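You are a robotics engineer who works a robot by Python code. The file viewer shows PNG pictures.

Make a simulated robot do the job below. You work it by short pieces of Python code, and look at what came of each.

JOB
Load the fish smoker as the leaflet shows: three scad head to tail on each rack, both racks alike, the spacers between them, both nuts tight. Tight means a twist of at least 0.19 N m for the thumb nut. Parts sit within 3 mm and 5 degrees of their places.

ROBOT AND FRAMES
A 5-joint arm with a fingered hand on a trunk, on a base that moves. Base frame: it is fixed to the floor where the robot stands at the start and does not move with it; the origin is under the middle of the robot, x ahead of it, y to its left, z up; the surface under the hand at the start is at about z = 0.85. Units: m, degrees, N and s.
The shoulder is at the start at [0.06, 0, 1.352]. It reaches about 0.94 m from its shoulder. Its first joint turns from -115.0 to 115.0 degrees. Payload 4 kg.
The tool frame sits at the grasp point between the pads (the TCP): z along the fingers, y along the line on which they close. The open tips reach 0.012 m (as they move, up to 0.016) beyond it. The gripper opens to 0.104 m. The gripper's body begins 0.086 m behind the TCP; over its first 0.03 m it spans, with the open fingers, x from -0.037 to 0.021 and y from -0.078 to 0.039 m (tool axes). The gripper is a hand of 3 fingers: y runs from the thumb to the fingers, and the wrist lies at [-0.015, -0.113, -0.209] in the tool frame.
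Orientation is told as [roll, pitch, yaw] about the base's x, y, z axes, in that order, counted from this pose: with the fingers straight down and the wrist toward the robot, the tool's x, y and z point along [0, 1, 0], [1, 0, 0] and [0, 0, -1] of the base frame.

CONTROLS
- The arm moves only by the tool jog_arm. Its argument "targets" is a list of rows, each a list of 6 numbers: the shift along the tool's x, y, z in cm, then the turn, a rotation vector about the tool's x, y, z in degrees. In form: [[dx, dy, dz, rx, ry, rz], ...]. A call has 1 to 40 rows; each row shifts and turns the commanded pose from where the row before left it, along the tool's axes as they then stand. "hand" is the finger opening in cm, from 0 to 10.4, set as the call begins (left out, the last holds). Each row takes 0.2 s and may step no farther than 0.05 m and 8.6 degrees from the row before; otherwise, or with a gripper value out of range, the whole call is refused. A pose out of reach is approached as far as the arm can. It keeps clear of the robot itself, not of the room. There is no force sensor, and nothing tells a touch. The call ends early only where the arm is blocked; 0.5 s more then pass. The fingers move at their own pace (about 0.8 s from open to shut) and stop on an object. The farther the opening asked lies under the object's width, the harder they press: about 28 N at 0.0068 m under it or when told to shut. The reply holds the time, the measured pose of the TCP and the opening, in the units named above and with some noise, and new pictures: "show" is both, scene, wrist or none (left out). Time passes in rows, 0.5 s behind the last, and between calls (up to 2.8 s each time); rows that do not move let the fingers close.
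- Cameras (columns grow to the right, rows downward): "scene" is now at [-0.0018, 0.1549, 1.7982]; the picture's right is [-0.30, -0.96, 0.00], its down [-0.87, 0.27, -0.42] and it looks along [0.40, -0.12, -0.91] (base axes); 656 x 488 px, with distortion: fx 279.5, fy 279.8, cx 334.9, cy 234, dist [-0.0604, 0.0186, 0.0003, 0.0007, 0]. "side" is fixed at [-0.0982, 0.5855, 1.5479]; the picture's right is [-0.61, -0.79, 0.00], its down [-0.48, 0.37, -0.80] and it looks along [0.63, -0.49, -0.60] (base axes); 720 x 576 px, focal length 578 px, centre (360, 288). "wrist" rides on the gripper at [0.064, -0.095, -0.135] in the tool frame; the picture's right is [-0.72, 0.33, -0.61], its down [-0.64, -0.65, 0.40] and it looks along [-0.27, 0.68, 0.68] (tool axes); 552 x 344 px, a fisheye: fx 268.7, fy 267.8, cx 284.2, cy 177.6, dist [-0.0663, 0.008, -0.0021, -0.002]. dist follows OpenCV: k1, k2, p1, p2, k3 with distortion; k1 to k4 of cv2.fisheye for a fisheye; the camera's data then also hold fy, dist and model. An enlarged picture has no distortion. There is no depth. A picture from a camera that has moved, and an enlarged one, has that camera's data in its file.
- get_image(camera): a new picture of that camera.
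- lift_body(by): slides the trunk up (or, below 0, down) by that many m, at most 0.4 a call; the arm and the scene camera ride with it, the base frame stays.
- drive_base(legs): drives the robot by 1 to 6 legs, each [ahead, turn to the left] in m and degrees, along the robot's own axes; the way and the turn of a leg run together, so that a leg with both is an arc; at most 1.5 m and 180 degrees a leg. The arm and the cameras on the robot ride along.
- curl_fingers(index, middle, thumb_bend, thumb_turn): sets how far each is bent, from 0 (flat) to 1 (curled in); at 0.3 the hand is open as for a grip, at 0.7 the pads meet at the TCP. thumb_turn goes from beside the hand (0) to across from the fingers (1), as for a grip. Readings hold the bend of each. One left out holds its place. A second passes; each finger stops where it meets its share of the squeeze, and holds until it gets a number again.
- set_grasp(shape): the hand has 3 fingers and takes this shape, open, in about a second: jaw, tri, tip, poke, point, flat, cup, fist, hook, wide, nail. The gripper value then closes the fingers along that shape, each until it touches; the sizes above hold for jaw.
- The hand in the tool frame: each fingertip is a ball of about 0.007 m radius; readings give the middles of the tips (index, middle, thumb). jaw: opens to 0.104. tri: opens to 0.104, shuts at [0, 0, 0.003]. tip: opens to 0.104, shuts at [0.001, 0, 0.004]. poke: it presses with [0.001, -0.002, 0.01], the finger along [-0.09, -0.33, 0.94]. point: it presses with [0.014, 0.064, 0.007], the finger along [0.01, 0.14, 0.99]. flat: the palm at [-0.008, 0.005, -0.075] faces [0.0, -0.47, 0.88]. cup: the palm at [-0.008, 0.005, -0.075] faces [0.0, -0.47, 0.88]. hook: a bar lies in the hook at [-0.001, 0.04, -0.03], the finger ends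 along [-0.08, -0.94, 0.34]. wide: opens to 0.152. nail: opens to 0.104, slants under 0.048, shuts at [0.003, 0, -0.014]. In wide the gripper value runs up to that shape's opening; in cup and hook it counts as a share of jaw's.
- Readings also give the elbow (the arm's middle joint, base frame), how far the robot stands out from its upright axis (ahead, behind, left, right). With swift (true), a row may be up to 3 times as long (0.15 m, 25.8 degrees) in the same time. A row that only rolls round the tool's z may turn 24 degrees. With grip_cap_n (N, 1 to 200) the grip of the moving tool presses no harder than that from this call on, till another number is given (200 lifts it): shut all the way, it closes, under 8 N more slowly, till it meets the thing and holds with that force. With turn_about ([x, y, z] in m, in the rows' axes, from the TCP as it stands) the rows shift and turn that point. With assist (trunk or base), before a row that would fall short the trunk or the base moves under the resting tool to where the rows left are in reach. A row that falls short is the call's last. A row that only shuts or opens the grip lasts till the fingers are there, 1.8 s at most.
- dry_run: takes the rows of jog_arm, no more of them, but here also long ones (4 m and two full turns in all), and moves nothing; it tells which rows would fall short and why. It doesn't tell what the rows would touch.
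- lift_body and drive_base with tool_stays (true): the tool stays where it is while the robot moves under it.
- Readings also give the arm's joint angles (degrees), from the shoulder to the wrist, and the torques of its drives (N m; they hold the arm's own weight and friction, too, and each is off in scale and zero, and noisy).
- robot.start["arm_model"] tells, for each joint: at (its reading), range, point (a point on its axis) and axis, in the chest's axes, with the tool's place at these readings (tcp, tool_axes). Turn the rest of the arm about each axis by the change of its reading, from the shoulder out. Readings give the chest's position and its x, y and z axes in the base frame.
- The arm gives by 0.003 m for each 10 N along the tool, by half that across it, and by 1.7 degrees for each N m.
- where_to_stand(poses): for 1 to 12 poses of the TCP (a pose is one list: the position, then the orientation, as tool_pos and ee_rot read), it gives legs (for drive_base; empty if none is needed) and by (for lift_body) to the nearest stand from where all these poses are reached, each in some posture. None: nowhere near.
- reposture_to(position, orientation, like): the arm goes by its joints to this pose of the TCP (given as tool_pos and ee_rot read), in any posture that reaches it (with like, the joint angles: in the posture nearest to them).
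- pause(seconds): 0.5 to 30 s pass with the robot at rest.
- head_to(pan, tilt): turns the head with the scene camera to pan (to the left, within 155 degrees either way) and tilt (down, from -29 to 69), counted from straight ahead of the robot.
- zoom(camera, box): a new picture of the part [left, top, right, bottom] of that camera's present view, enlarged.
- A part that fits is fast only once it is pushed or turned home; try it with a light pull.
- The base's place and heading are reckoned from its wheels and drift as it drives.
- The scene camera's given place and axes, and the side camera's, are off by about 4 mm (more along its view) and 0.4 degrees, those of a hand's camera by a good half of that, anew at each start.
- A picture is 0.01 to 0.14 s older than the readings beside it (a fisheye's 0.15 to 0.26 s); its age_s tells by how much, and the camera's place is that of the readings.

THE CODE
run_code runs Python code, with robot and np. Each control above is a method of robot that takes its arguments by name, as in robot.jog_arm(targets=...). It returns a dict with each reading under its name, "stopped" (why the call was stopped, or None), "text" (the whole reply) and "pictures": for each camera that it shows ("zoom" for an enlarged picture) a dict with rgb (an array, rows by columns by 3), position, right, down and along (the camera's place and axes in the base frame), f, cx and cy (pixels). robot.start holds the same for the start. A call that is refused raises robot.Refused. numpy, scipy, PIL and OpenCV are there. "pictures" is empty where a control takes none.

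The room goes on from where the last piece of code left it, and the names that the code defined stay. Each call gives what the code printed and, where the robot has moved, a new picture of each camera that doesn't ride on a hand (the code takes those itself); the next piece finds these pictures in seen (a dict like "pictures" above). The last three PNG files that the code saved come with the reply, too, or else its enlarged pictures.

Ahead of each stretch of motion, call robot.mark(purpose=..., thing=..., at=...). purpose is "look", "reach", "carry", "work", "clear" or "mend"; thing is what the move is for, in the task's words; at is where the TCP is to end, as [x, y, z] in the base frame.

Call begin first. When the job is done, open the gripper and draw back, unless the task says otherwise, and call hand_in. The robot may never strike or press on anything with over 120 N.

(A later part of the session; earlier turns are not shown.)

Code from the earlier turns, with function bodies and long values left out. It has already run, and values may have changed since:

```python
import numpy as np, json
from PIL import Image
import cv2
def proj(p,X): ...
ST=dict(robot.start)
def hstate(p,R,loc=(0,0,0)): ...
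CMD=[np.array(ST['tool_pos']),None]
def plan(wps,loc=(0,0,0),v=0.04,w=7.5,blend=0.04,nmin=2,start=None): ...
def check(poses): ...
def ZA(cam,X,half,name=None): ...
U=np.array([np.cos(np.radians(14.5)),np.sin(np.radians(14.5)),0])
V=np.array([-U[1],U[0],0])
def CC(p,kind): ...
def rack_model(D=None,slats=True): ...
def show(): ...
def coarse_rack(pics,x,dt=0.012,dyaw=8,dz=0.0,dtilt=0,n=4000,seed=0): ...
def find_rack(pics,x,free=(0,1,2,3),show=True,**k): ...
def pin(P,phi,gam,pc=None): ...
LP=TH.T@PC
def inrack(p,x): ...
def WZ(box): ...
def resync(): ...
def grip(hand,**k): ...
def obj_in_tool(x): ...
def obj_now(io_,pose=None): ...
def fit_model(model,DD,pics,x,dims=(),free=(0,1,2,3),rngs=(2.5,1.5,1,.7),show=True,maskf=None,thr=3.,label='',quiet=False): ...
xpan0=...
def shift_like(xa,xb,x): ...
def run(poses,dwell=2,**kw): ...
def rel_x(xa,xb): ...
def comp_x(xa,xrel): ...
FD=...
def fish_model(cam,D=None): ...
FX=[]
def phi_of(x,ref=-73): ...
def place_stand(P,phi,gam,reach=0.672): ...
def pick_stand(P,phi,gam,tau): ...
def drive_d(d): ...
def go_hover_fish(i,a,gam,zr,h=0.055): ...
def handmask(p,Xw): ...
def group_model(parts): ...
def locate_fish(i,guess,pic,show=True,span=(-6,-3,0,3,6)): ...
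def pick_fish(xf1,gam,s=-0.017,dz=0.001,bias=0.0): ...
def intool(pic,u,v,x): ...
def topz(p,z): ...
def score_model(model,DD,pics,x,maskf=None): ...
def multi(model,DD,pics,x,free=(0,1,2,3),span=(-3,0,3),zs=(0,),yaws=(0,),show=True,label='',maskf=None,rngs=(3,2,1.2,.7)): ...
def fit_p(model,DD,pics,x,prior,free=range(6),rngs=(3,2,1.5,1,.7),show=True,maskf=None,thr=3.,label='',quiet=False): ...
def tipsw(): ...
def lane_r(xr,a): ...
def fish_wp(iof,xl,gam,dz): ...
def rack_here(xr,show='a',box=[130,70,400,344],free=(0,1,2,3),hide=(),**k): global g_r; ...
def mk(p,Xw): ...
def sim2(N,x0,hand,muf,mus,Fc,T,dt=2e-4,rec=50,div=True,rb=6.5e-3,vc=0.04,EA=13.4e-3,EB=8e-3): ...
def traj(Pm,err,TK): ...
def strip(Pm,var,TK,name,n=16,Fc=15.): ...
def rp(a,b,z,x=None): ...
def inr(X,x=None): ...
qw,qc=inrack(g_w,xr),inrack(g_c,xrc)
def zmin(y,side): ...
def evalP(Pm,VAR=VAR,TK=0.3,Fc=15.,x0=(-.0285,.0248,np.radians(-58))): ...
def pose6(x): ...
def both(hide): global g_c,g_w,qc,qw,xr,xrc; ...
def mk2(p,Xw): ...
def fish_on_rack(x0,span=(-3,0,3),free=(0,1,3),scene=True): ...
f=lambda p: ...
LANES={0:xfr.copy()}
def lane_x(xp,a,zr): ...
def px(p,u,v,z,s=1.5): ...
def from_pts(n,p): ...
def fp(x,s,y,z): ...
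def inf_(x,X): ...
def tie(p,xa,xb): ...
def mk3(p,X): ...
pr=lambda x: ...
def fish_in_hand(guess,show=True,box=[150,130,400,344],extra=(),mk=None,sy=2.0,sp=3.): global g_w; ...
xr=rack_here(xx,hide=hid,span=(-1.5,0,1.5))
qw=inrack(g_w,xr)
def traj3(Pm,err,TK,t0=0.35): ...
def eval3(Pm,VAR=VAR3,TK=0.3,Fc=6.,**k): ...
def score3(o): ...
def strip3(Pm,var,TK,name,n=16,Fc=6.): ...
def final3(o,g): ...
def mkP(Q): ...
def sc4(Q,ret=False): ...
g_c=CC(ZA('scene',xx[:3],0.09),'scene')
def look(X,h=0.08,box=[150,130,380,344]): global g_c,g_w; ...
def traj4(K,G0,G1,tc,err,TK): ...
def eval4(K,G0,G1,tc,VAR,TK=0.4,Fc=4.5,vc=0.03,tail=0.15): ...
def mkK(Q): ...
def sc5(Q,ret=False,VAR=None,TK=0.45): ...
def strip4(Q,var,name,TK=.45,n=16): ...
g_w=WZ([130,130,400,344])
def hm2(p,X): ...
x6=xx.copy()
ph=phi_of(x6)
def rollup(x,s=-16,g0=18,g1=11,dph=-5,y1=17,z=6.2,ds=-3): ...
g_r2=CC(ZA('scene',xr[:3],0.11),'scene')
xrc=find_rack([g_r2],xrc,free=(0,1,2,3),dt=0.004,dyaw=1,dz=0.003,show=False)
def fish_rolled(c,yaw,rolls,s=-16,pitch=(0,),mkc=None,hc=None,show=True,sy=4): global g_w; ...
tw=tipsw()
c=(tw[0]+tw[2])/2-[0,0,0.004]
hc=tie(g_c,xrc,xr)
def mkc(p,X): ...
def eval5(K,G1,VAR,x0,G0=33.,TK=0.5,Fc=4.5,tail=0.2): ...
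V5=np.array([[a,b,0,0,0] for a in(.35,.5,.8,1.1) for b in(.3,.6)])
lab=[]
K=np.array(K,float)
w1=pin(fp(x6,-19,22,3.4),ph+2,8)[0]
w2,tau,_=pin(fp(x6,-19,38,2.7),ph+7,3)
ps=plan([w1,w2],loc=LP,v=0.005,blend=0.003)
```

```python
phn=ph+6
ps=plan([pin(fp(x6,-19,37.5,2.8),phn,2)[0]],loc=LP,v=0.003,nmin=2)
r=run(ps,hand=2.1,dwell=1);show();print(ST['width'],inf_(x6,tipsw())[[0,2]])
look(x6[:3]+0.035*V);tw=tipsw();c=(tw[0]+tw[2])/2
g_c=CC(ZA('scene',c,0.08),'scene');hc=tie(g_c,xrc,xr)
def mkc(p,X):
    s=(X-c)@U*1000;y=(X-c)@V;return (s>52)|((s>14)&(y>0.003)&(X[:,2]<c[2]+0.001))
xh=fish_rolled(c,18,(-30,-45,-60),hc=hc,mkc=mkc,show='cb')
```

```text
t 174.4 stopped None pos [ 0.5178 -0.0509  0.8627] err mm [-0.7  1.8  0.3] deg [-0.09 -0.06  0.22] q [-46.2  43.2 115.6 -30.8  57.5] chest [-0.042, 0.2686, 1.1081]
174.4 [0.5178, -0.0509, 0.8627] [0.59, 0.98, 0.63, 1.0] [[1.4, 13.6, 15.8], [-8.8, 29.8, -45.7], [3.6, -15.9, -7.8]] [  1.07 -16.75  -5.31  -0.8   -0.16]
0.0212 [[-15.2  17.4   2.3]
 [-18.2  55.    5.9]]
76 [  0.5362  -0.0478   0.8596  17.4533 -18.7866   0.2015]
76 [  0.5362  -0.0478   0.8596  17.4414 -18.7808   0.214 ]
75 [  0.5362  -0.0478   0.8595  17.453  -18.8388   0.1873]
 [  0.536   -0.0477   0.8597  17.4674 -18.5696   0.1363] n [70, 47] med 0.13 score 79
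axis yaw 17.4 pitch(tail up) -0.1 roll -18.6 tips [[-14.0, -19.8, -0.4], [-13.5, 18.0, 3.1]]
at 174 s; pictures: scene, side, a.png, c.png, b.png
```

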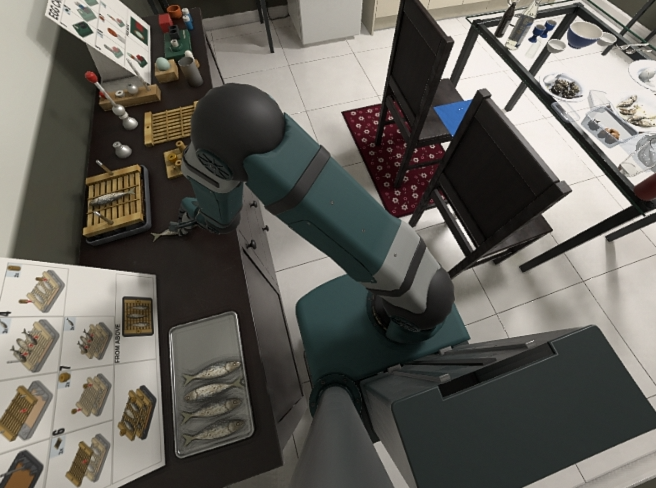

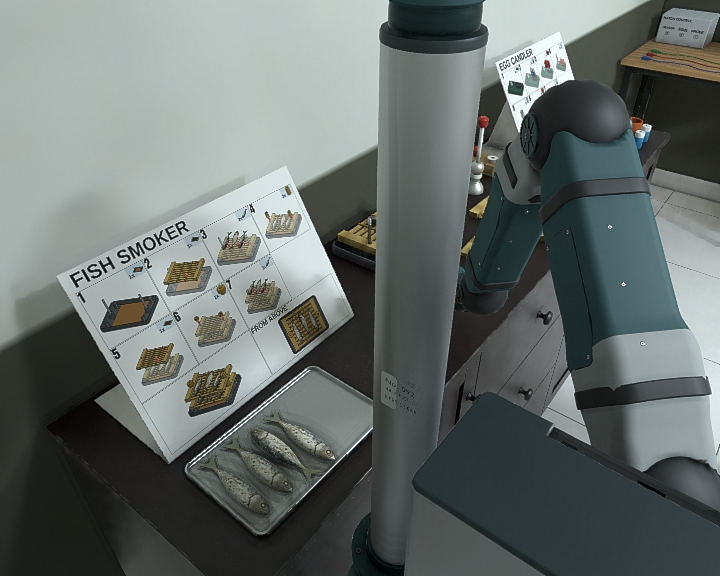

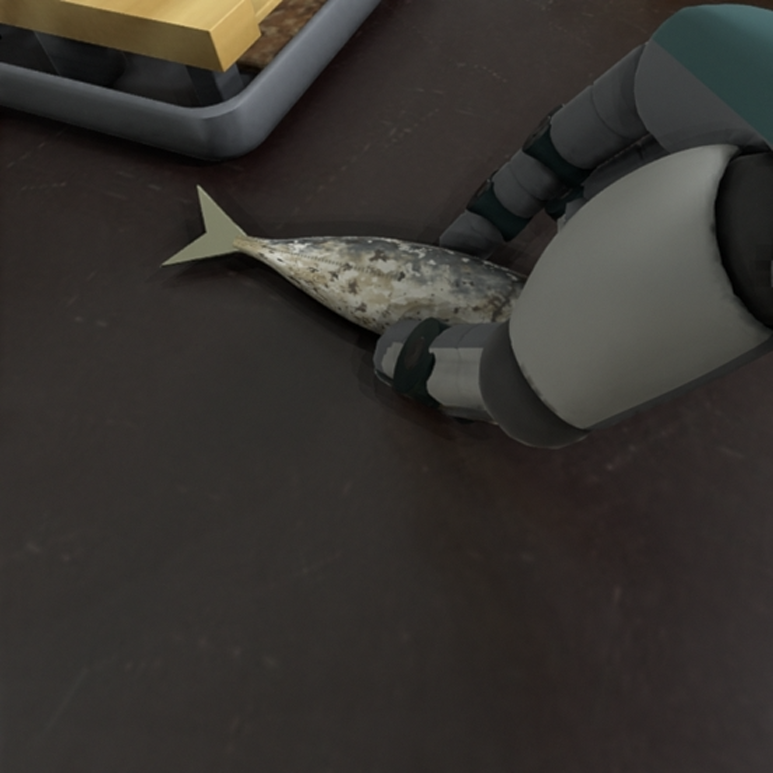

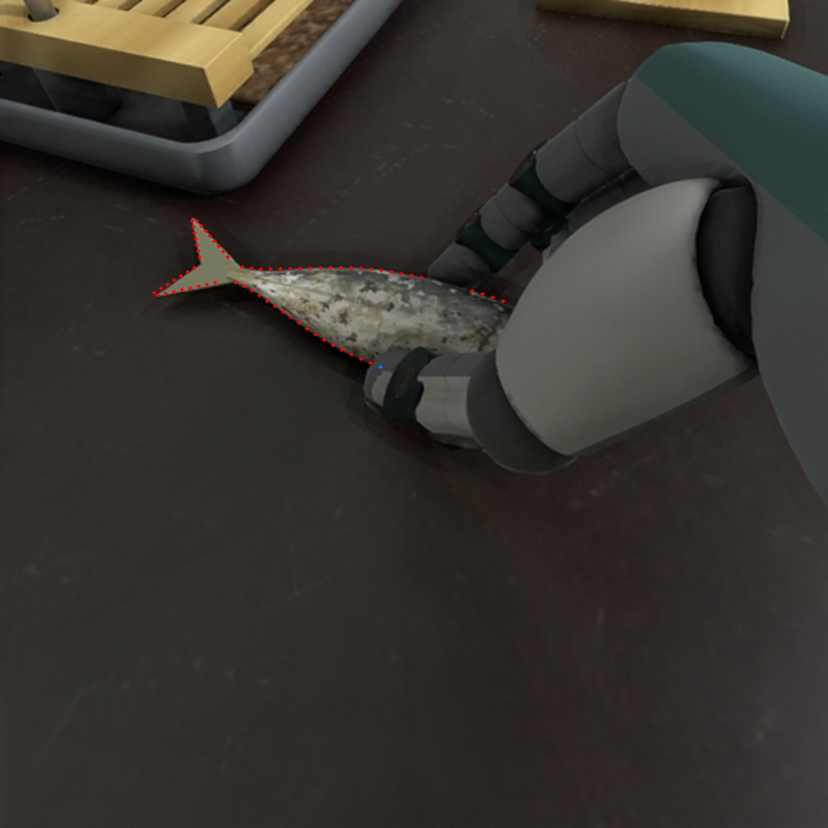

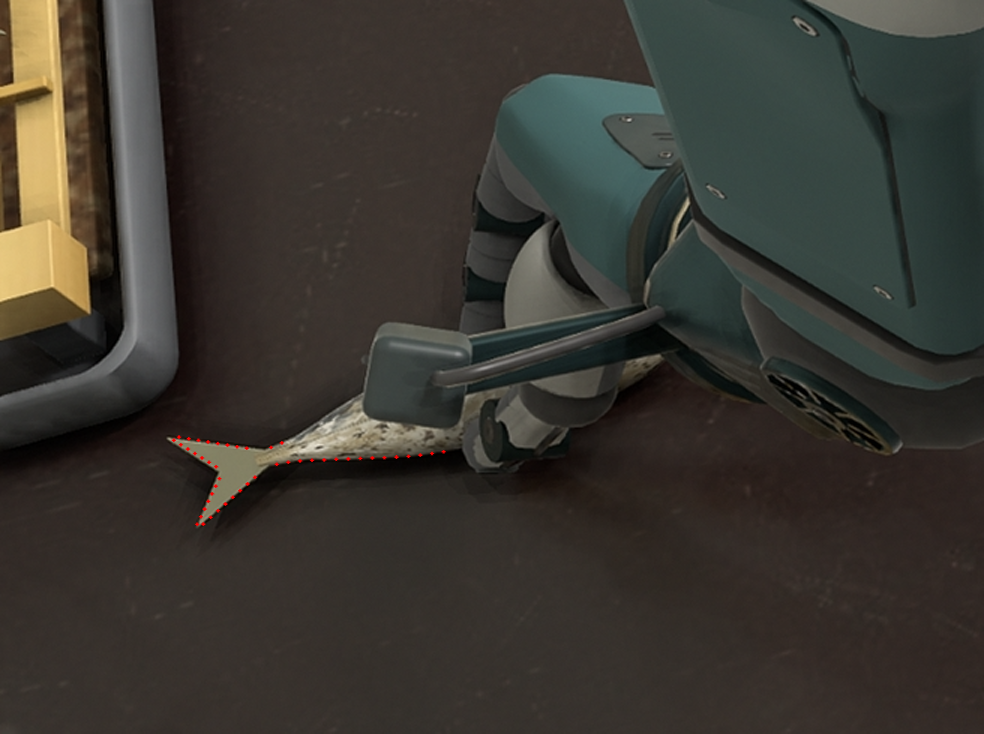

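```python
P=hstate(*CMD,LP)[0];phn=phi_of(xh)+1
wp,tau,_=pin(P+[0,0,-0.0017],phn,-2.5);print(tau)
r=run(plan([wp],loc=LP,v=0.002,nmin=2),dwell=0);show();print(inf_(x6,tipsw())[[0,2]])
r=grip(0,grip_cap_n=12);show();print(ST['width'])
tw=tipsw();c=(tw[0]+tw[2])/2
g_c=CC(ZA('scene',c,0.08),'scene');hc=tie(g_c,xrc,xr)
xh=fish_rolled(c,18,(-20,-35,-50),hc=hc,mkc=mkc,show='ab')
```

```text
45.22738886813577
t 175.5 stopped None pos [ 0.5175 -0.0511  0.8606] err mm [-0.8  1.5  0. ] deg [ 0.05 -0.16  0.14] q [-46.2  45.3 117.6 -40.6  57.3] chest [-0.0422, 0.2686, 1.1082]
175.5 [0.5175, -0.0511, 0.8606] [0.59, 0.95, 0.62, 1.0] [[1.4, 13.6, 15.8], [-8.7, 27.4, -43.1], [1.7, -14.8, -6.6]] [  0.71 -15.75  -4.44  -0.65  -0.17]
[[-15.2  17.4   2.3]
 [-19.4  53.4   1.5]]
t 176.2 width 0.0227 tips [[0.1, 19.6, 4.8], [-8.9, -4.0, -55.7], [2.3, -15.4, 3.0]] pos [0.5177, -0.0508, 0.8604] [  0.95 -15.98  -4.88  -0.7   -0.23]
176.2 [0.5177, -0.0508, 0.8604] [0.61, 0.98, 0.63, 1.0] [[0.1, 12.8, 15.6], [-8.9, 30.3, -46.9], [2.3, -14.1, -6.9]] [  0.95 -15.98  -4.88  -0.7   -0.23]
0.0227
89 [  0.5377  -0.0494   0.858   17.5408 -24.692   -0.1346]
88 [  0.5377  -0.0494   0.858   17.57   -24.5798  -0.2069]
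88 [  0.5377  -0.0494   0.858   17.5692 -24.5877  -0.2079]
 [  0.5377  -0.0494   0.858   17.5536 -24.5513  -0.1754] n [68, 49] med 0.10 score 90
axis yaw 17.6 pitch(tail up) 0.2 roll -24.6 tips [[-15.6, -16.9, 0.1], [-15.9, 18.2, 1.4]]
at 176 s; pictures: scene, side, a.png, b.png
```

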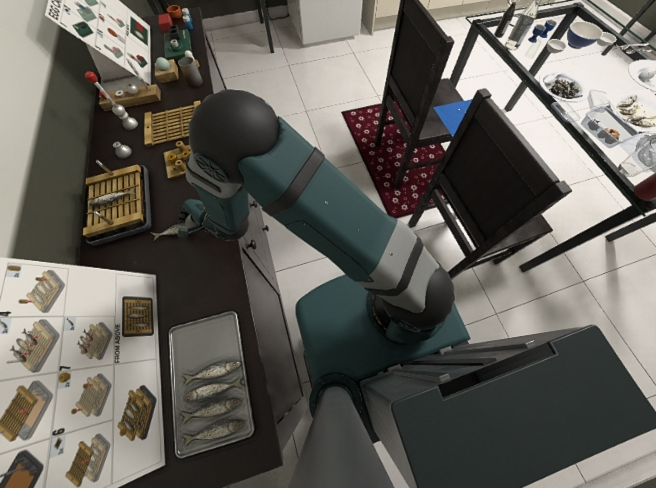

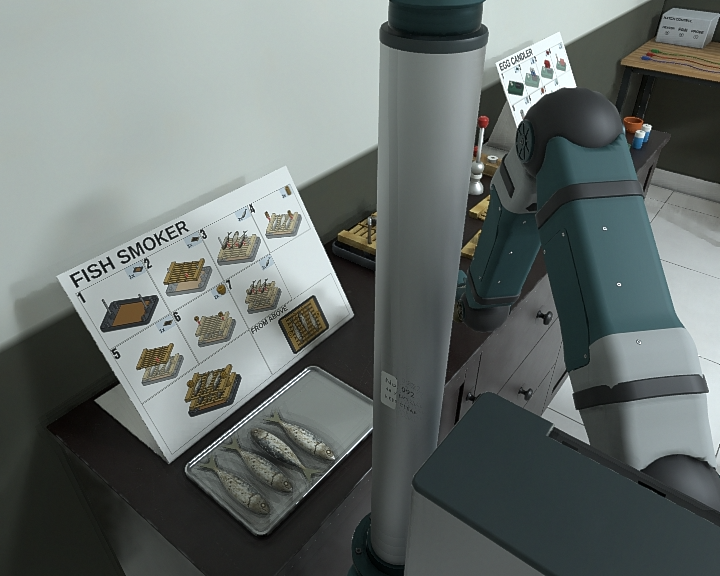

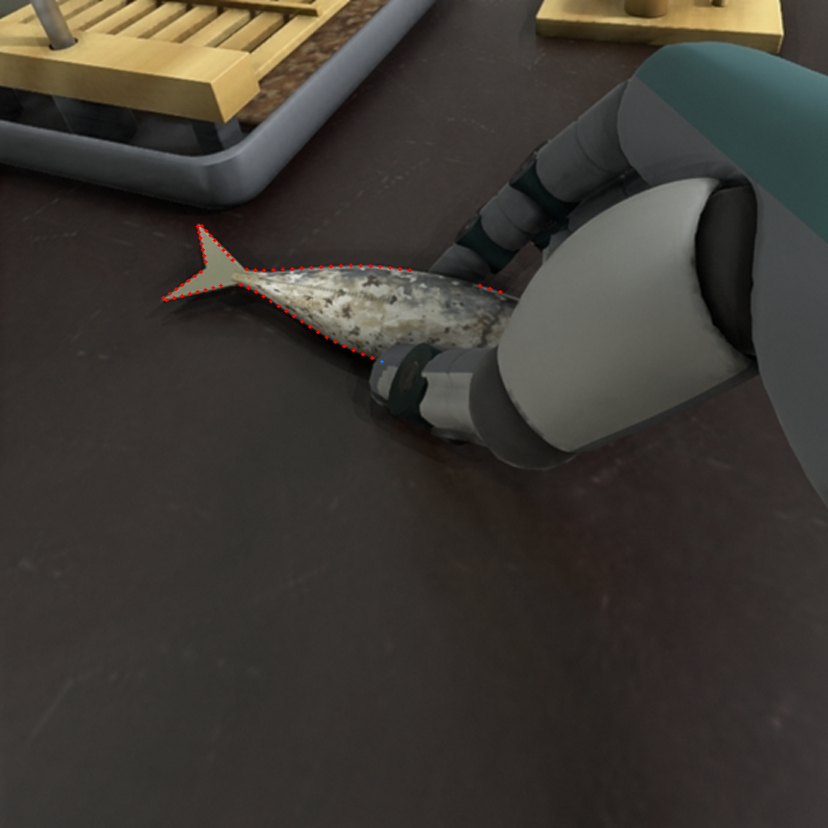

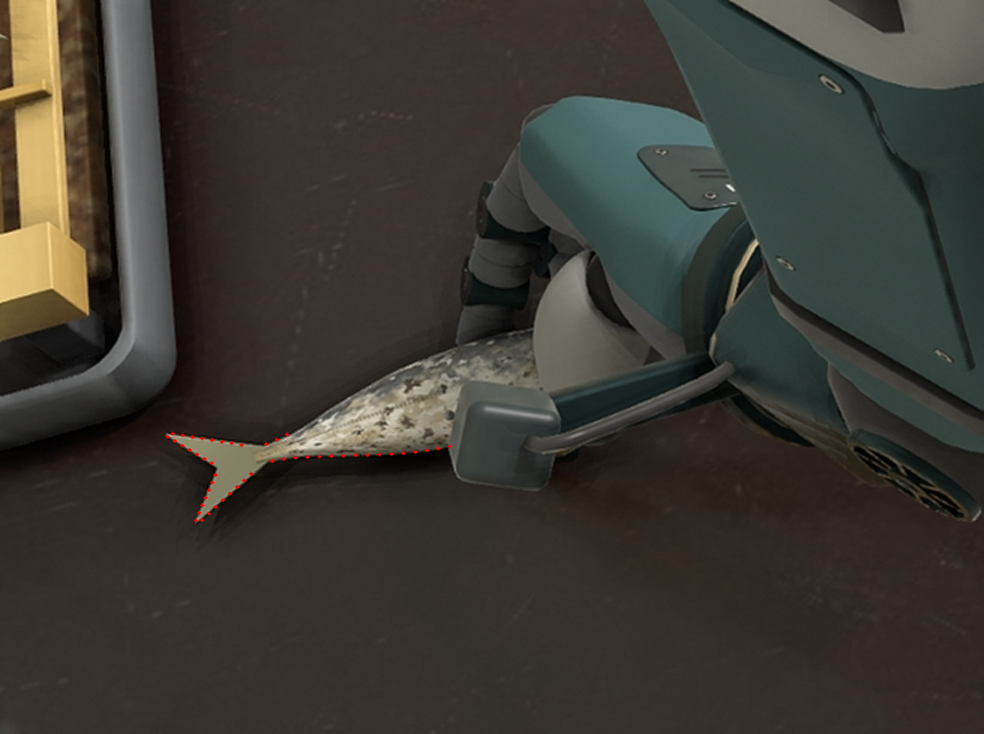

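```python
iof=obj_in_tool(xh);g_prev=g_w;print(inr(hstate(*CMD,LP)[0]))
robot.mark(purpose='carry',thing='scad',at=list(map(float,rp(-48,16,20))))
P=hstate(*CMD,LP)[0];phl=xr[3]-180
W_=[pin(P+[0,0,0.010],phn,-2)[0],pin(rp(25,172,-3),phl,-1)[0]]
ps=plan(W_,loc=LP,v=0.02,blend=0.01);check(ps);print(pin(rp(25,172,-3),phl,-1)[1])
r=run(ps);show();print(ST['width'],np.round(1000*np.array(ST['fingertips']),1))
g_w=WZ([150,130,400,344]);Image.fromarray(np.hstack([g_prev['rgb'],g_w['rgb']])).save('a.png')
```

```text
[144.  167.4 -21.4]
n 9 reach 0.424..0.521 roll [-57. -48.] az [-29. -36.]
34.87013662197616
t 178.5 stopped None pos [ 0.5494 -0.1658  0.8786] err mm [ 0.2  1.7 -0.8] deg [ 0.1  -0.32 -0.11] q [-39.2  48.2  96.2 -14.3  48.8] chest [-0.0419, 0.2685, 1.1081]
178.5 [0.5494, -0.1658, 0.8786] [0.6, 1.0, 0.65, 1.0] [[0.1, 12.8, 15.6], [-9.0, 33.4, -47.3], [1.3, -14.9, -6.8]] [  0.28 -19.66  -6.99  -1.1   -0.05]
0.0185 [[  0.1  19.6   4.8]
 [ -9.   -1.8 -57.9]
 [  1.3 -16.    3.5]]
at 179 s; pictures: scene, side, a.png
```

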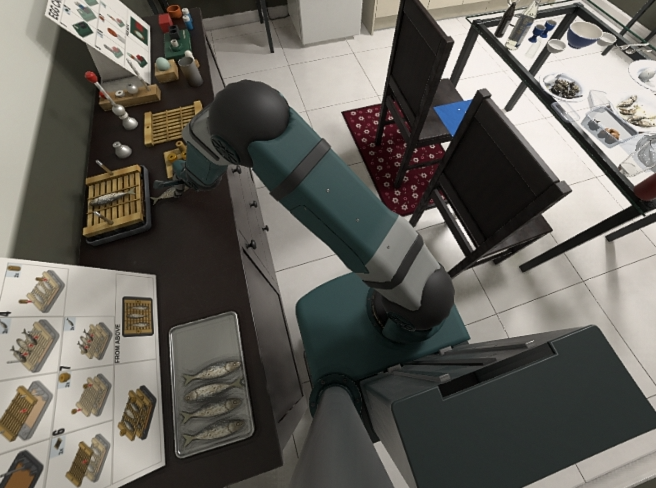

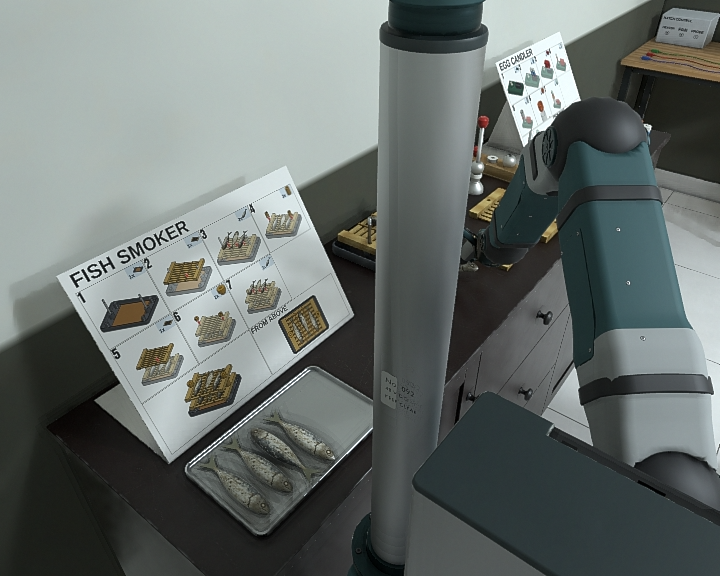

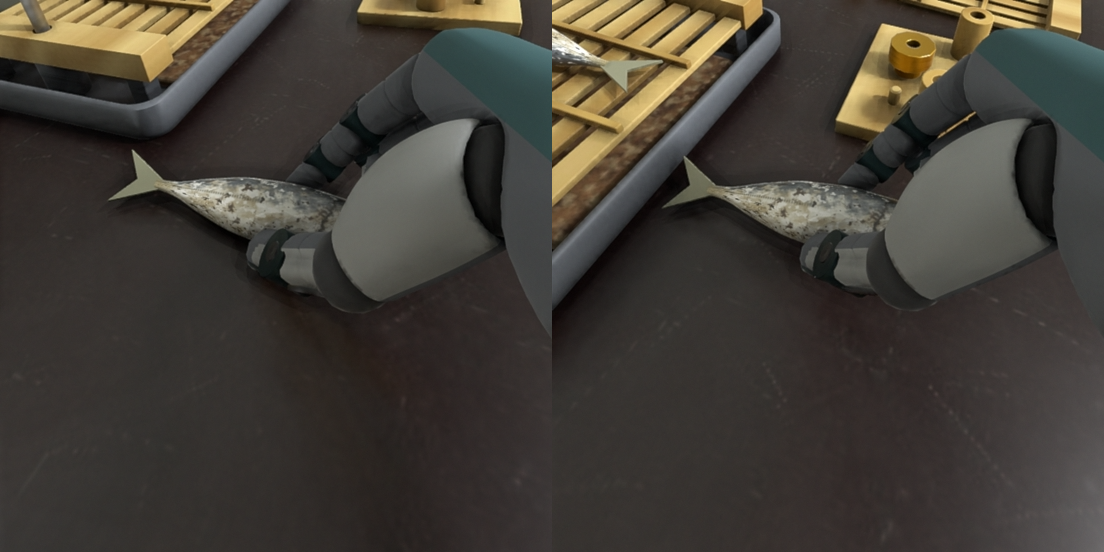

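```python
g_prev=g_w
W_=[pin(rp(22,176,42),phl,0)[0],pin(rp(-38,70,46),phl,1)[0],pin(rp(-47.5,16,40),phl,2)[0],pin(rp(-47.5,16,27),phl,3)[0]]
ps=plan(W_,loc=LP,v=0.022,blend=0.025);check(ps)
P=fish_model(np.array([0,0,1.]))[0];P=P[np.abs(P[:,2])<1];gaps=[]
for p in ps:
    tt,RR=pose6(obj_now(iof,p));Q=inr(P@RR.T+tt);k=np.argmin(Q[:,1]);gaps.append((int(inr(tt)[0]),int(inr(tt)[1]),round(np.hypot(np.abs(Q[:,0])-87,Q[:,1]).min()),'tail b,z',round(Q[k,1]),round(Q[Q[:,1]<Q[k,1]+10,2].min())))
print(gaps)
r=run(ps);show();print(ST['width'],np.round(1000*np.array(ST['fingertips']),1))
g_w=WZ([150,130,400,344]);Image.fromarray(np.hstack([g_prev['rgb'],g_w['rgb']])).save('c.png')
xh=obj_now(iof);hid=[xh,comp_x(xr,LANES[0])]
g_r=WZ([130,70,400,344]);xx=coarse_rack([g_r],xr,dt=0.005,dyaw=1.,dz=0.003);xr=rack_here(xx,hide=hid,span=(-1.5,0,1.5),show=False)
tw=tipsw();c=(tw[0]+tw[2])/2;print(inr(tw))
xh=fish_rolled(c,xh[3],(-25,-35),show='a',sy=1);print(rel_x(xr,xh))
```

```text
n 12 reach 0.520..0.672 roll [-48. -57.] az [-36. -31.]
[(21, 156, 107, 'tail b,z', 91, -14), (20, 157, 109, 'tail b,z', 92, 2), (13, 149, 106, 'tail b,z', 84, 20), (2, 130, 99, 'tail b,z', 65, 24), (-8, 111, 81, 'tail b,z', 46, 26), (-18, 92, 62, 'tail b,z', 27, 27), (-29, 73, 46, 'tail b,z', 8, 29), (-38, 53, 38, 'tail b,z', -12, 30), (-44, 32, 37, 'tail b,z', -34, 31), (-48, 11, 28, 'tail b,z', -55, 29), (-50, 0, 25, 'tail b,z', -67, 23), (-50, 0, 25, 'tail b,z', -67, 15)]
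t 181.4 stopped None pos [ 0.7196 -0.1889  0.9084] err mm [ 0.2  2.6 -0.8] deg [-0.09 -0.04  0.08] q [-44.7  71.   44.3  14.5  57.1] chest [-0.0418, 0.2685, 1.1081]
181.4 [0.7196, -0.1889, 0.9084] [0.6, 1.0, 0.64, 1.0] [[0.1, 12.8, 15.6], [-8.5, 33.9, -48.2], [1.6, -13.2, -6.6]] [  0.86 -25.28  -9.13  -1.12  -0.08]
0.0201 [[  0.1  19.6   4.8]
 [ -8.5  -1.9 -58.9]
 [  1.6 -14.5   2.7]]
rack 1066 [  0.7218  -0.1416   0.8794 106.9699  -0.       0.    ] n [102] med 0.09 score 73 {}
[[-66.3  13.7  25.2]
 [-47.2  61.3  69.4]
 [-32.4  13.9  29.5]]
50 [  0.7361  -0.1884   0.9052  16.596  -20.7853   5.365 ]
38 [  0.7365  -0.188    0.906   16.0622 -12.4522   5.0207]
35 [  0.7342  -0.1882   0.9064  18.2194 -26.0715   1.1932]
 [  0.7363  -0.1885   0.905   16.6124 -20.7753   5.4165] n [69] med 0.10 score 51
axis yaw 15.6 pitch(tail up) -5.3 roll -20.8 tips [[-13.3, -17.6, -1.7], [-14.7, 16.3, 2.5]]
[ -0.049   -0.0002   0.0256 -90.3575 -20.7753   5.4165]
at 181 s; pictures: scene, side, c.png, a.png
```

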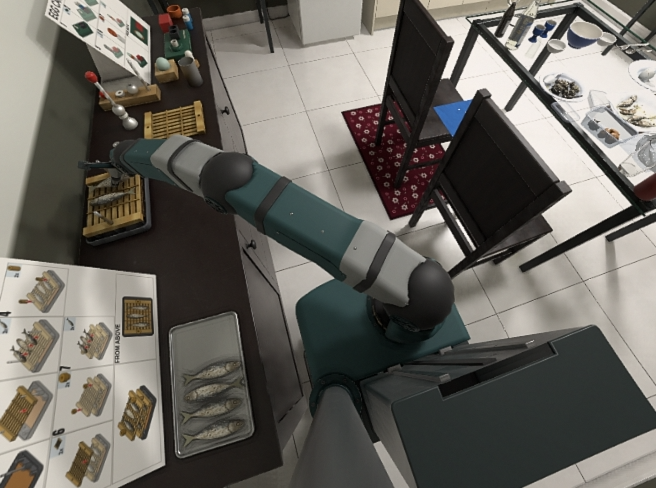

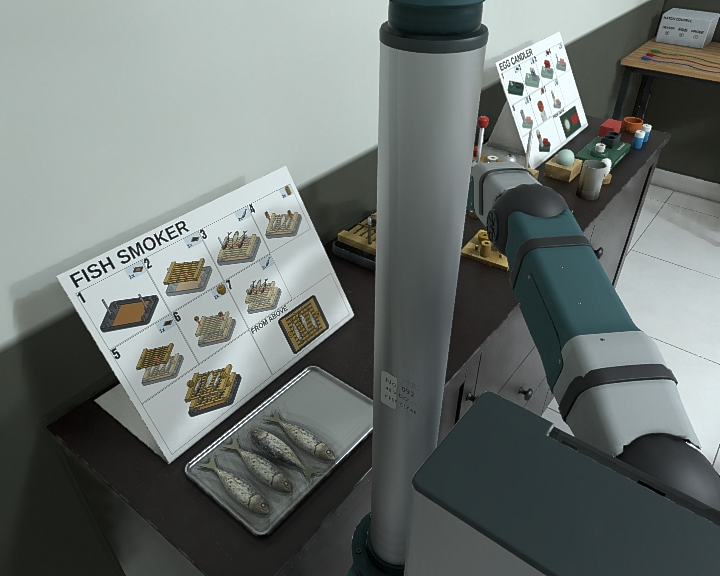

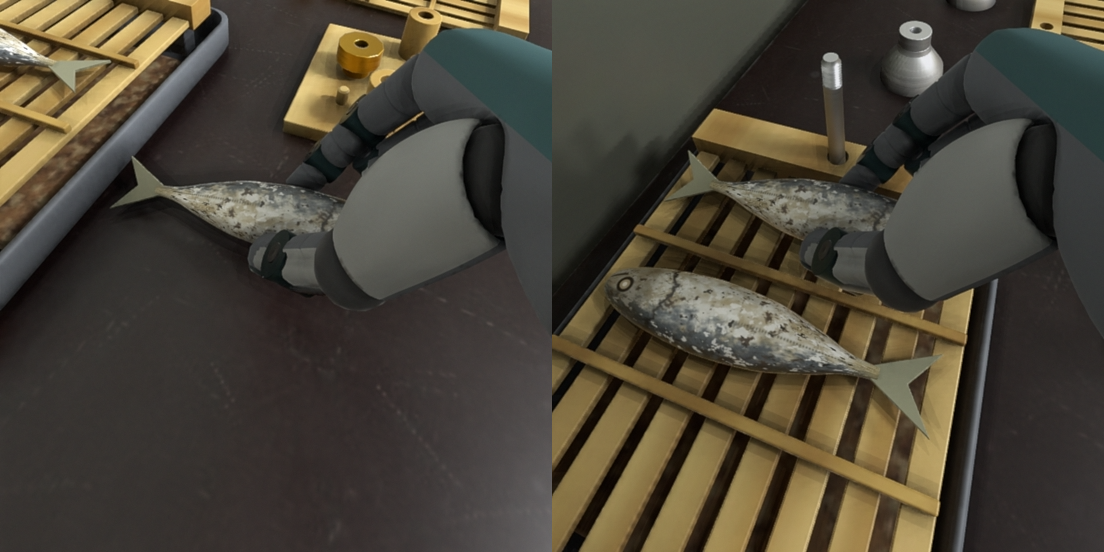

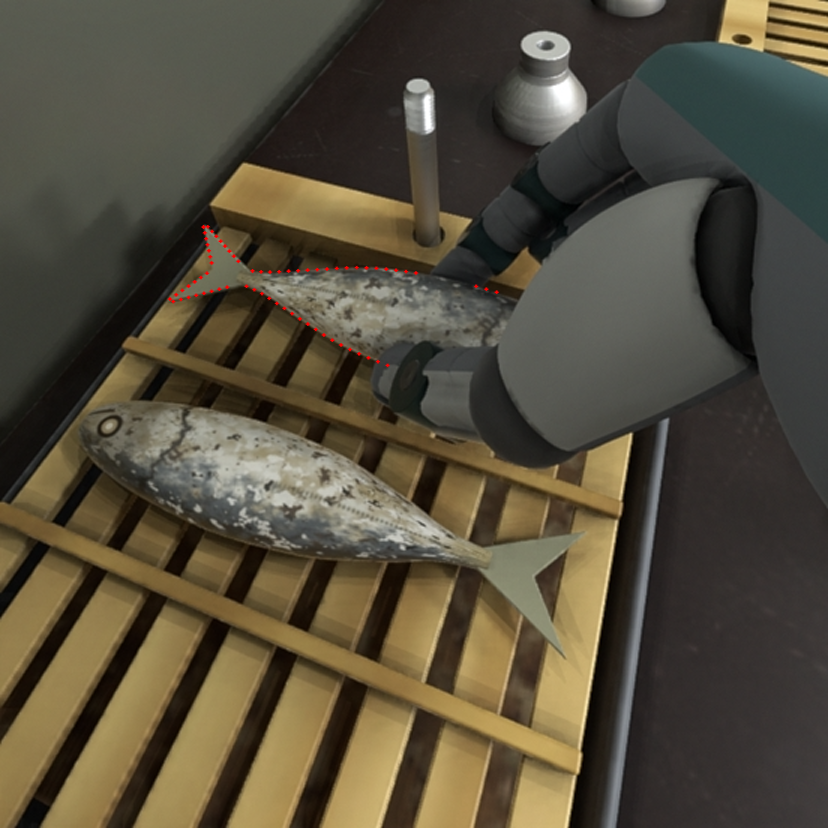

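```python
phl=xr[3]-180;P=hstate(*CMD,LP)[0];q=inr(P);print(q)
w=pin(rp(q[0]+1.0,q[1]+0.2,18.6),phl+1,3)[0]
r=run(plan([w],loc=LP,v=0.005,nmin=3),dwell=0);show()
r=grip(2.85);show()
def both(hide,scene=False):
    global xr,xrc,g_w,g_c,qw,qc
    xr=rack_here(xr,hide=[comp_x(xr,h) for h in hide],span=(-1,0,1),show=False)
    g_w=WZ([150,130,400,344]);qw=inrack(g_w,xr)
def fish_on_rack(x0,span=(-2,0,2),free=(0,1,3),show='a',yaws=(-3,0,3)):
    def mk(p,Xw):
        t,R=pose6(xr);return handmask(g_w,Xw@R.T+t)
    return multi(fish_model,FD,[qw],x0,free=free,span=span,yaws=yaws,maskf=mk,label='fish on rack',rngs=(2,1.2,.7),show=show)
both([LANES[0],np.array([-.05,0,.014,-90,0,0])]);print(inr(tipsw()))
xfr=fish_on_rack(np.array([-.05,0,.014,-90,0,0]));x_=fish_on_rack(xfr,span=(0,),yaws=(0,),free=(0,1,3,4),show=False)
```

```text
[-46.8  14.6  27.1]
t 182.5 stopped None pos [ 0.7189 -0.1883  0.9005] err mm [-0.1  2.3 -0.2] deg [ 0.14 -0.12  0.02] q [-44.7  72.3  42.5  16.1  55.7] chest [-0.0418, 0.2685, 1.1081]
182.5 [0.7189, -0.1883, 0.9005] [0.6, 1.0, 0.64, 1.0] [[0.1, 12.8, 15.6], [-8.5, 33.9, -48.2], [1.6, -13.2, -6.6]] [  0.66 -24.54  -9.4   -1.03  -0.16]
t 183.5 width 0.0262 tips [[0.2, 21.4, 3.8], [-8.5, -1.9, -58.9], [2.1, -19.4, 2.8]] pos [0.7188, -0.1882, 0.9009] [  1.42 -24.3   -8.95  -0.94  -0.09]
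183.5 [0.7188, -0.1882, 0.9009] [0.58, 1.0, 0.62, 1.0] [[0.2, 14.8, 15.9], [-8.5, 33.9, -48.2], [2.1, -17.2, -9.4]] [  1.42 -24.3   -8.95  -0.94  -0.09]
rack 1138 [  0.7226  -0.1414   0.8788 107.0476  -0.       0.    ] n [114] med 0.12 score 78 {}
[[-67.1  15.   17.9]
 [-46.9  61.2  62.7]
 [-26.5  14.8  22. ]]
fish on rack 405 [ -0.0483   0.0024   0.014  -91.4801   0.       0.    ] n [60] med 0.18 score 35 {}
fish on rack 413 [ -0.0484   0.0022   0.014  -91.4676  -1.5385   0.    ] n [61] med 0.18 score 36 {}
at 184 s; pictures: scene, side, a.png
```

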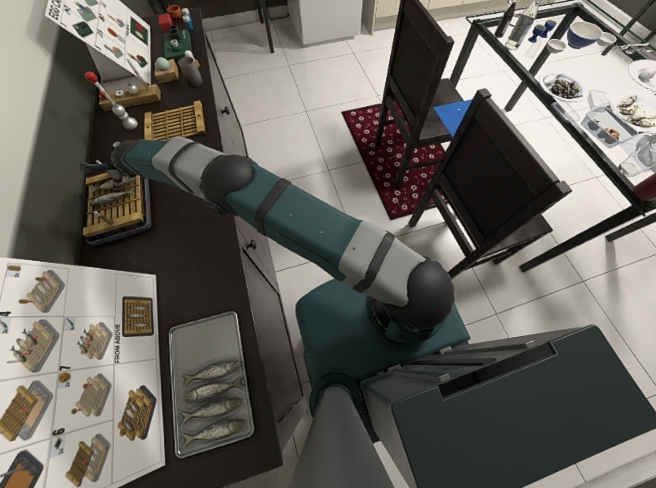

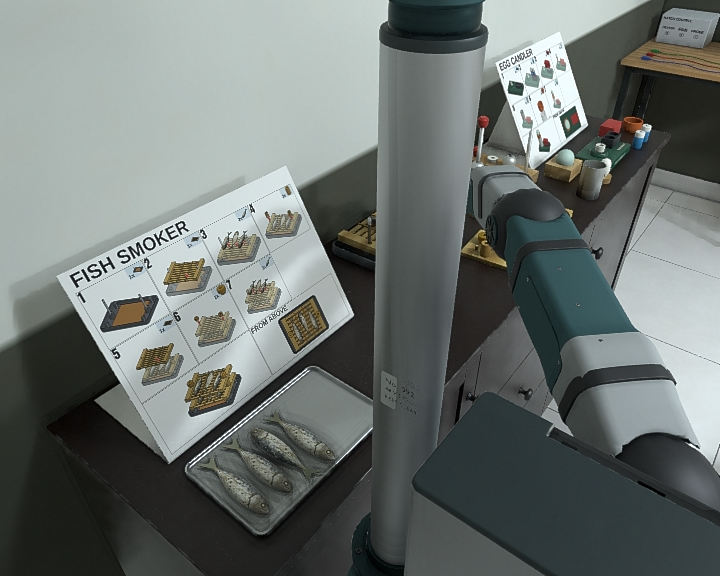

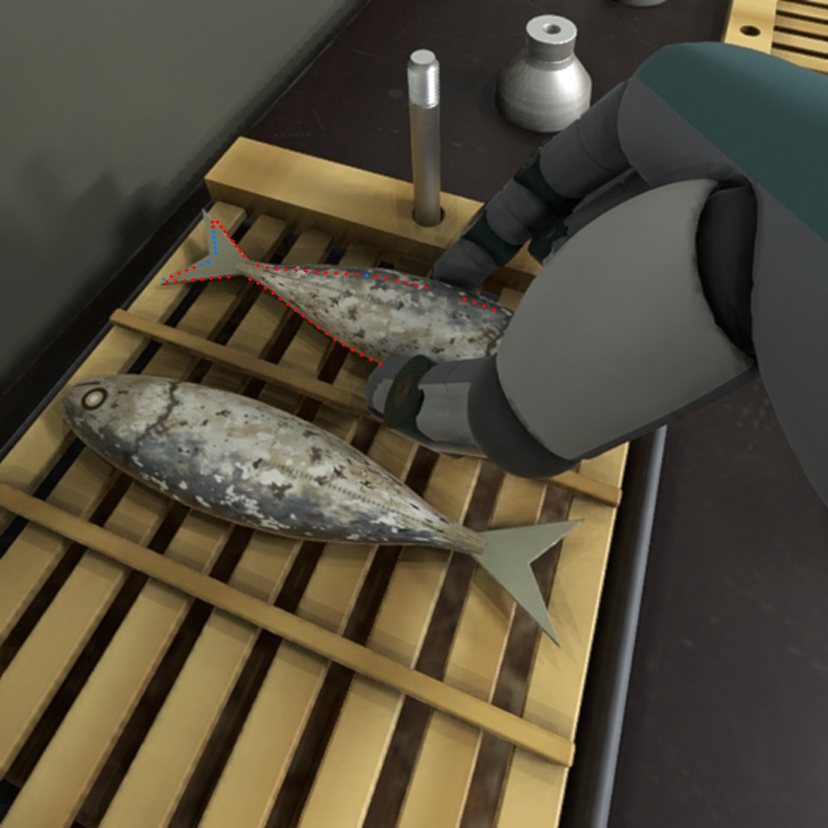

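```python
def fish6dof(x0,rolls=(-20,-10,0,10),show='a',pics=None,mk=None):
    mk=mk or (lambda p,Xw:handmask(g_w,Xw@pose6(xr)[1].T+pose6(xr)[0]));pics=pics or [qw];res=[]
    def prior(x):
        r=np.radians(x[4]);return np.array([(x[2]*1000-6-np.hypot(13.4*np.sin(r),8*np.cos(r)))/0.5,x[5]/3])
    for ro in rolls:
        for da in(-1.5,0,1.5):
            for db in(-1.5,1.5):
                x=np.array(x0,float);x[4]=ro;x[0]+=da/1e3;x[1]+=db/1e3
                res.append(fit_p(fish_model,FD,pics,x,prior,maskf=mk,show=False,quiet=True,rngs=(2,1.2,.7)))
    res.sort(key=lambda a:-a[1])
    return fit_p(fish_model,FD,pics,res[0][0],prior,maskf=mk,rngs=(.7,),show=show,label='fish 6dof')[0]
xfr=fish6dof(np.array([-.049,0,.0145,-91,0,0]))
xm=fish6dof(LANES[0],rolls=(-8,0,8),show='b',mk=lambda p,X:np.ones(len(X),bool))
```

```text
fish 6dof [ -0.0489   0.0004   0.0151 -91.2605 -23.2584   0.2256] n [67] med 0.13 score 50
fish 6dof [-0.0011  0.0002  0.014  91.1479  5.403  -0.5991] n [110] med 0.12 score 81
at 184 s; pictures: a.png, b.png
```

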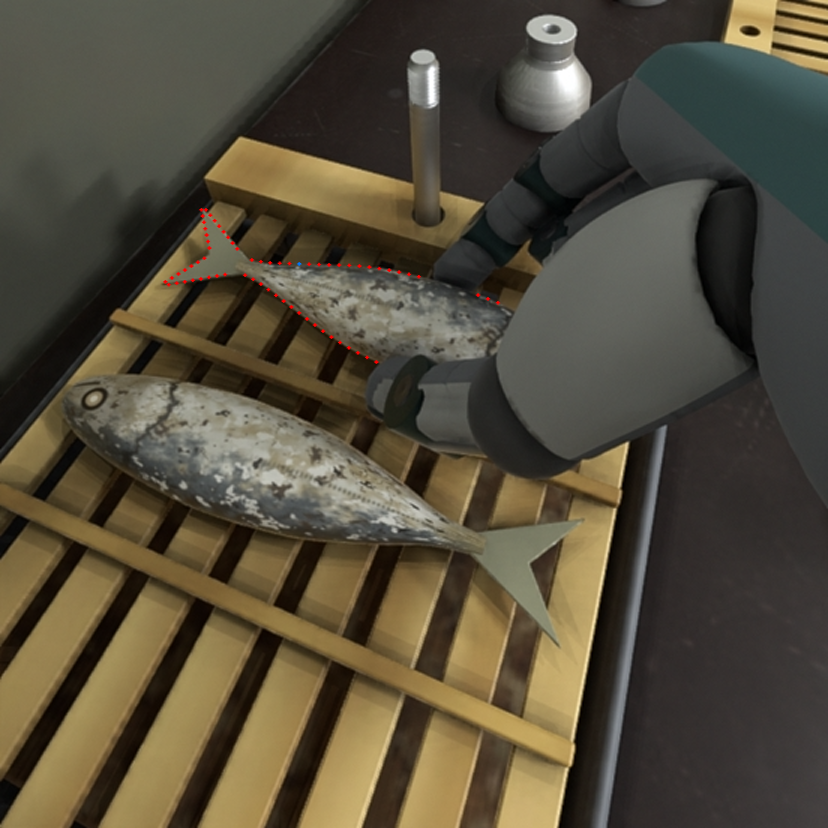

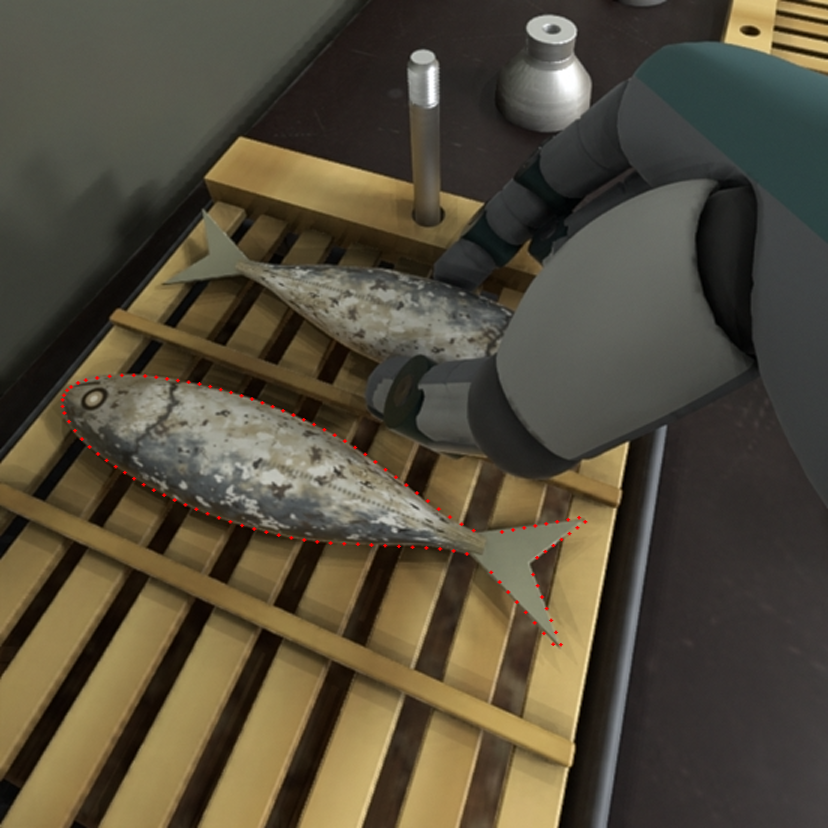

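```python
q=inr(hstate(*CMD,LP)[0]);phl=xr[3]-180
W_=[pin(rp(q[0]+1.8,q[1]-0.3,q[2]),phl+1,3)[0],pin(rp(q[0]-2.0,q[1]-0.3,q[2]+3),phl+1,3)[0],pin(rp(q[0]-3,q[1],q[2]+20),phl+1,3)[0]]
ps=plan(W_[:1],loc=LP,v=0.002,nmin=1);ps+=plan(W_[1:],loc=LP,v=0.007,blend=0.002,start=ps[-1]);check(ps)
robot.mark(purpose='clear',thing='scad',at=list(map(float,ps[-1][0])))
r=run(ps,dwell=3);show()
both([LANES[0],np.array([-.05,0,.014,-90,0,0])]);print(inr(tipsw()))
xfr=fish6dof(np.array([-.05,0,.014,-91,0,0]),rolls=(-10,0,8))
xm=fish6dof(LANES[0],rolls=(-8,0,8),show='b',mk=lambda p,X:np.ones(len(X),bool))
```

```text
n 8 reach 0.674..0.677 roll [-55. -55.] az [-31. -31.]
t 186.1 stopped None pos [ 0.72   -0.1906  0.9213] err mm [0.1 2.9 0.5] deg [ 0.03 -0.43 -0.07] q [-44.6  71.1  41.5  18.2  55.6] chest [-0.0419, 0.2685, 1.1081]
186.1 [0.72, -0.1906, 0.9213] [0.58, 0.93, 0.59, 1.0] [[0.2, 14.8, 15.9], [-7.9, 24.8, -40.9], [0.4, -20.2, -11.2]] [  0.63 -24.51  -9.16  -1.03  -0.08]
rack 1106 [  0.7222  -0.1435   0.8797 107.3212  -0.       0.    ] n [105] med 0.09 score 75 {}
[[-68.2  14.3  37.1]
 [-44.4  52.7  73.8]
 [-24.   15.   40. ]]
fish 6dof [ -0.0488   0.0006   0.0141 -92.8333  -7.4786  -0.0695] n [69] med 0.15 score 45
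fish 6dof [-0.0011 -0.0001  0.014  91.2294  4.9329 -0.2144] n [110] med 0.11 score 83
at 186 s; pictures: scene, side, a.png, b.png
```

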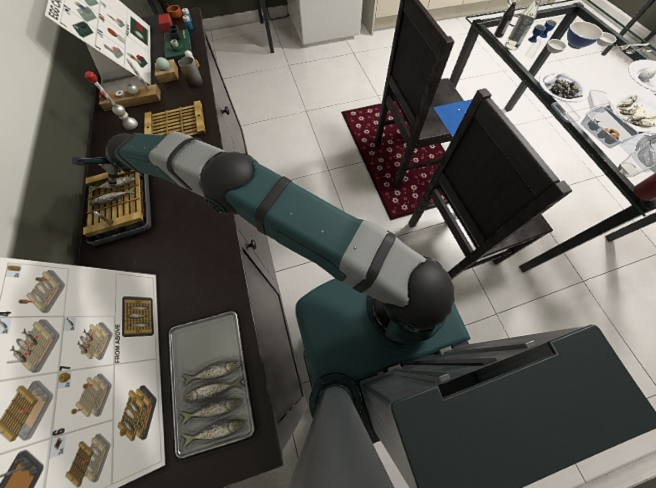

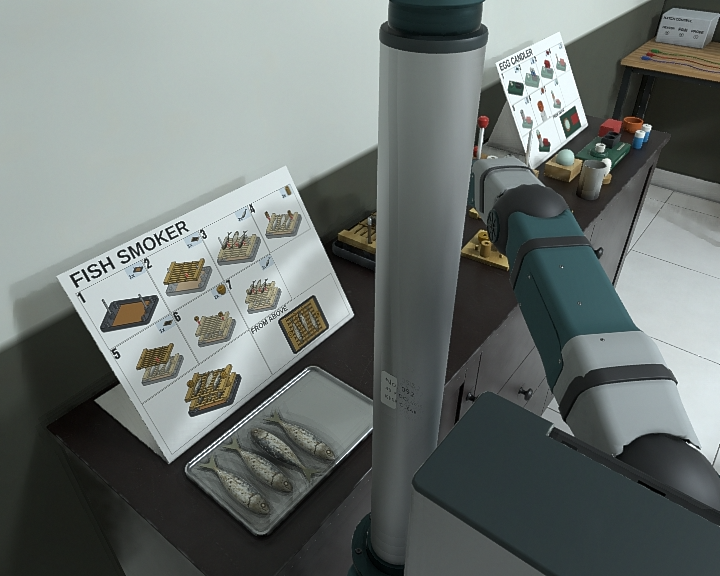

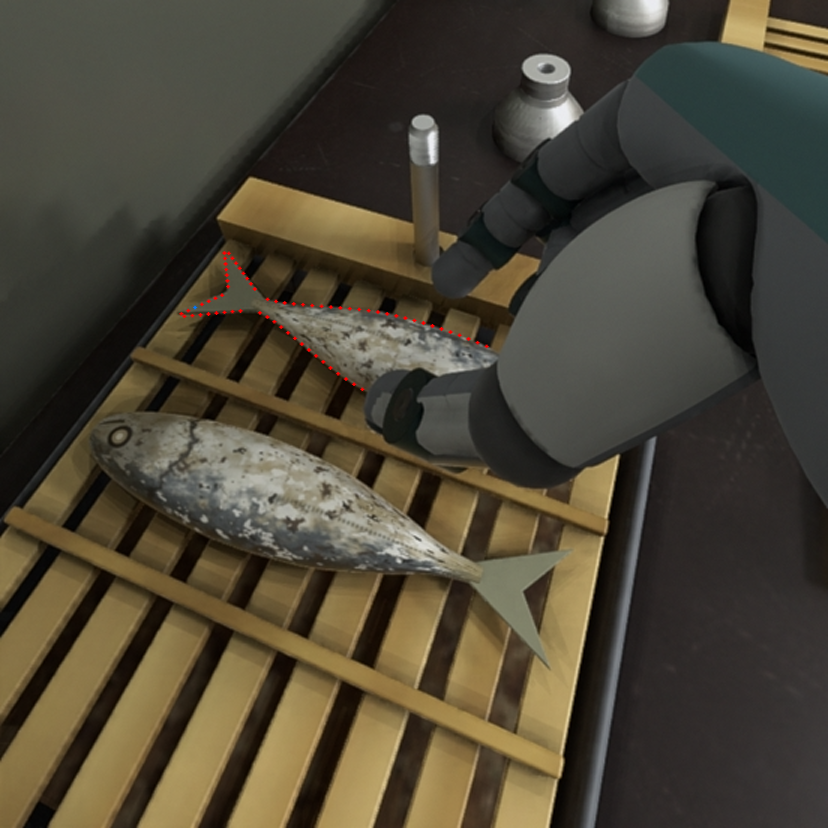

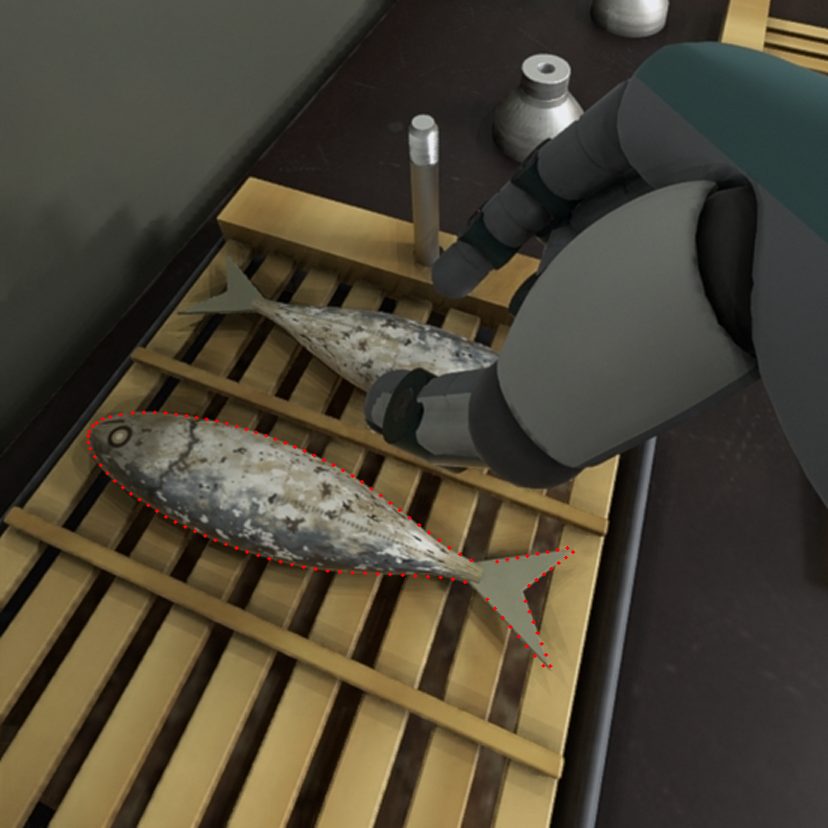

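```python
g_c=CC(ZA('scene',xr[:3],0.10),'scene');xrc=multi(lambda cam,D:rack_model(),{},[g_c],xrc,span=(-1.5,0,1.5),show=False,rngs=(2,1,.7));qc=inrack(g_c,xrc)
Image.fromarray(cv2.resize(g_c['rgb'],None,fx=1.8,fy=1.8,interpolation=cv2.INTER_CUBIC)).save('a.png')
g_s=CC(ZA('side',FX[2][:3],0.10),'side');gt=CC(ZA('scene',shift_like(xpan0,np.r_[xrc[:2],0.8485,xrc[3],0,0],FX[2])[:3],0.1),'scene')
for i in range(4):
    a=fit_model(fish_model,FD,[g_s],FX[i],free=range(6),show=False,rngs=(1,.7),quiet=True)[0];print(i,'side roll,pitch',a[4:].round(1))
Image.fromarray(cv2.resize(g_s['rgb'],None,fx=1.5,fy=1.5,interpolation=cv2.INTER_CUBIC)).save('b.png')
```

```text
2494 [  0.7236  -0.1388   0.8823 107.1132  -0.       0.    ] n [261] med 0.15 score 178 {}
0 side roll,pitch [2.3 1.1]
1 side roll,pitch [2.8 1.2]
2 side roll,pitch [-3.2 -1.4]
3 side roll,pitch [3.7 0.6]
at 186 s; pictures: a.png, b.png
```

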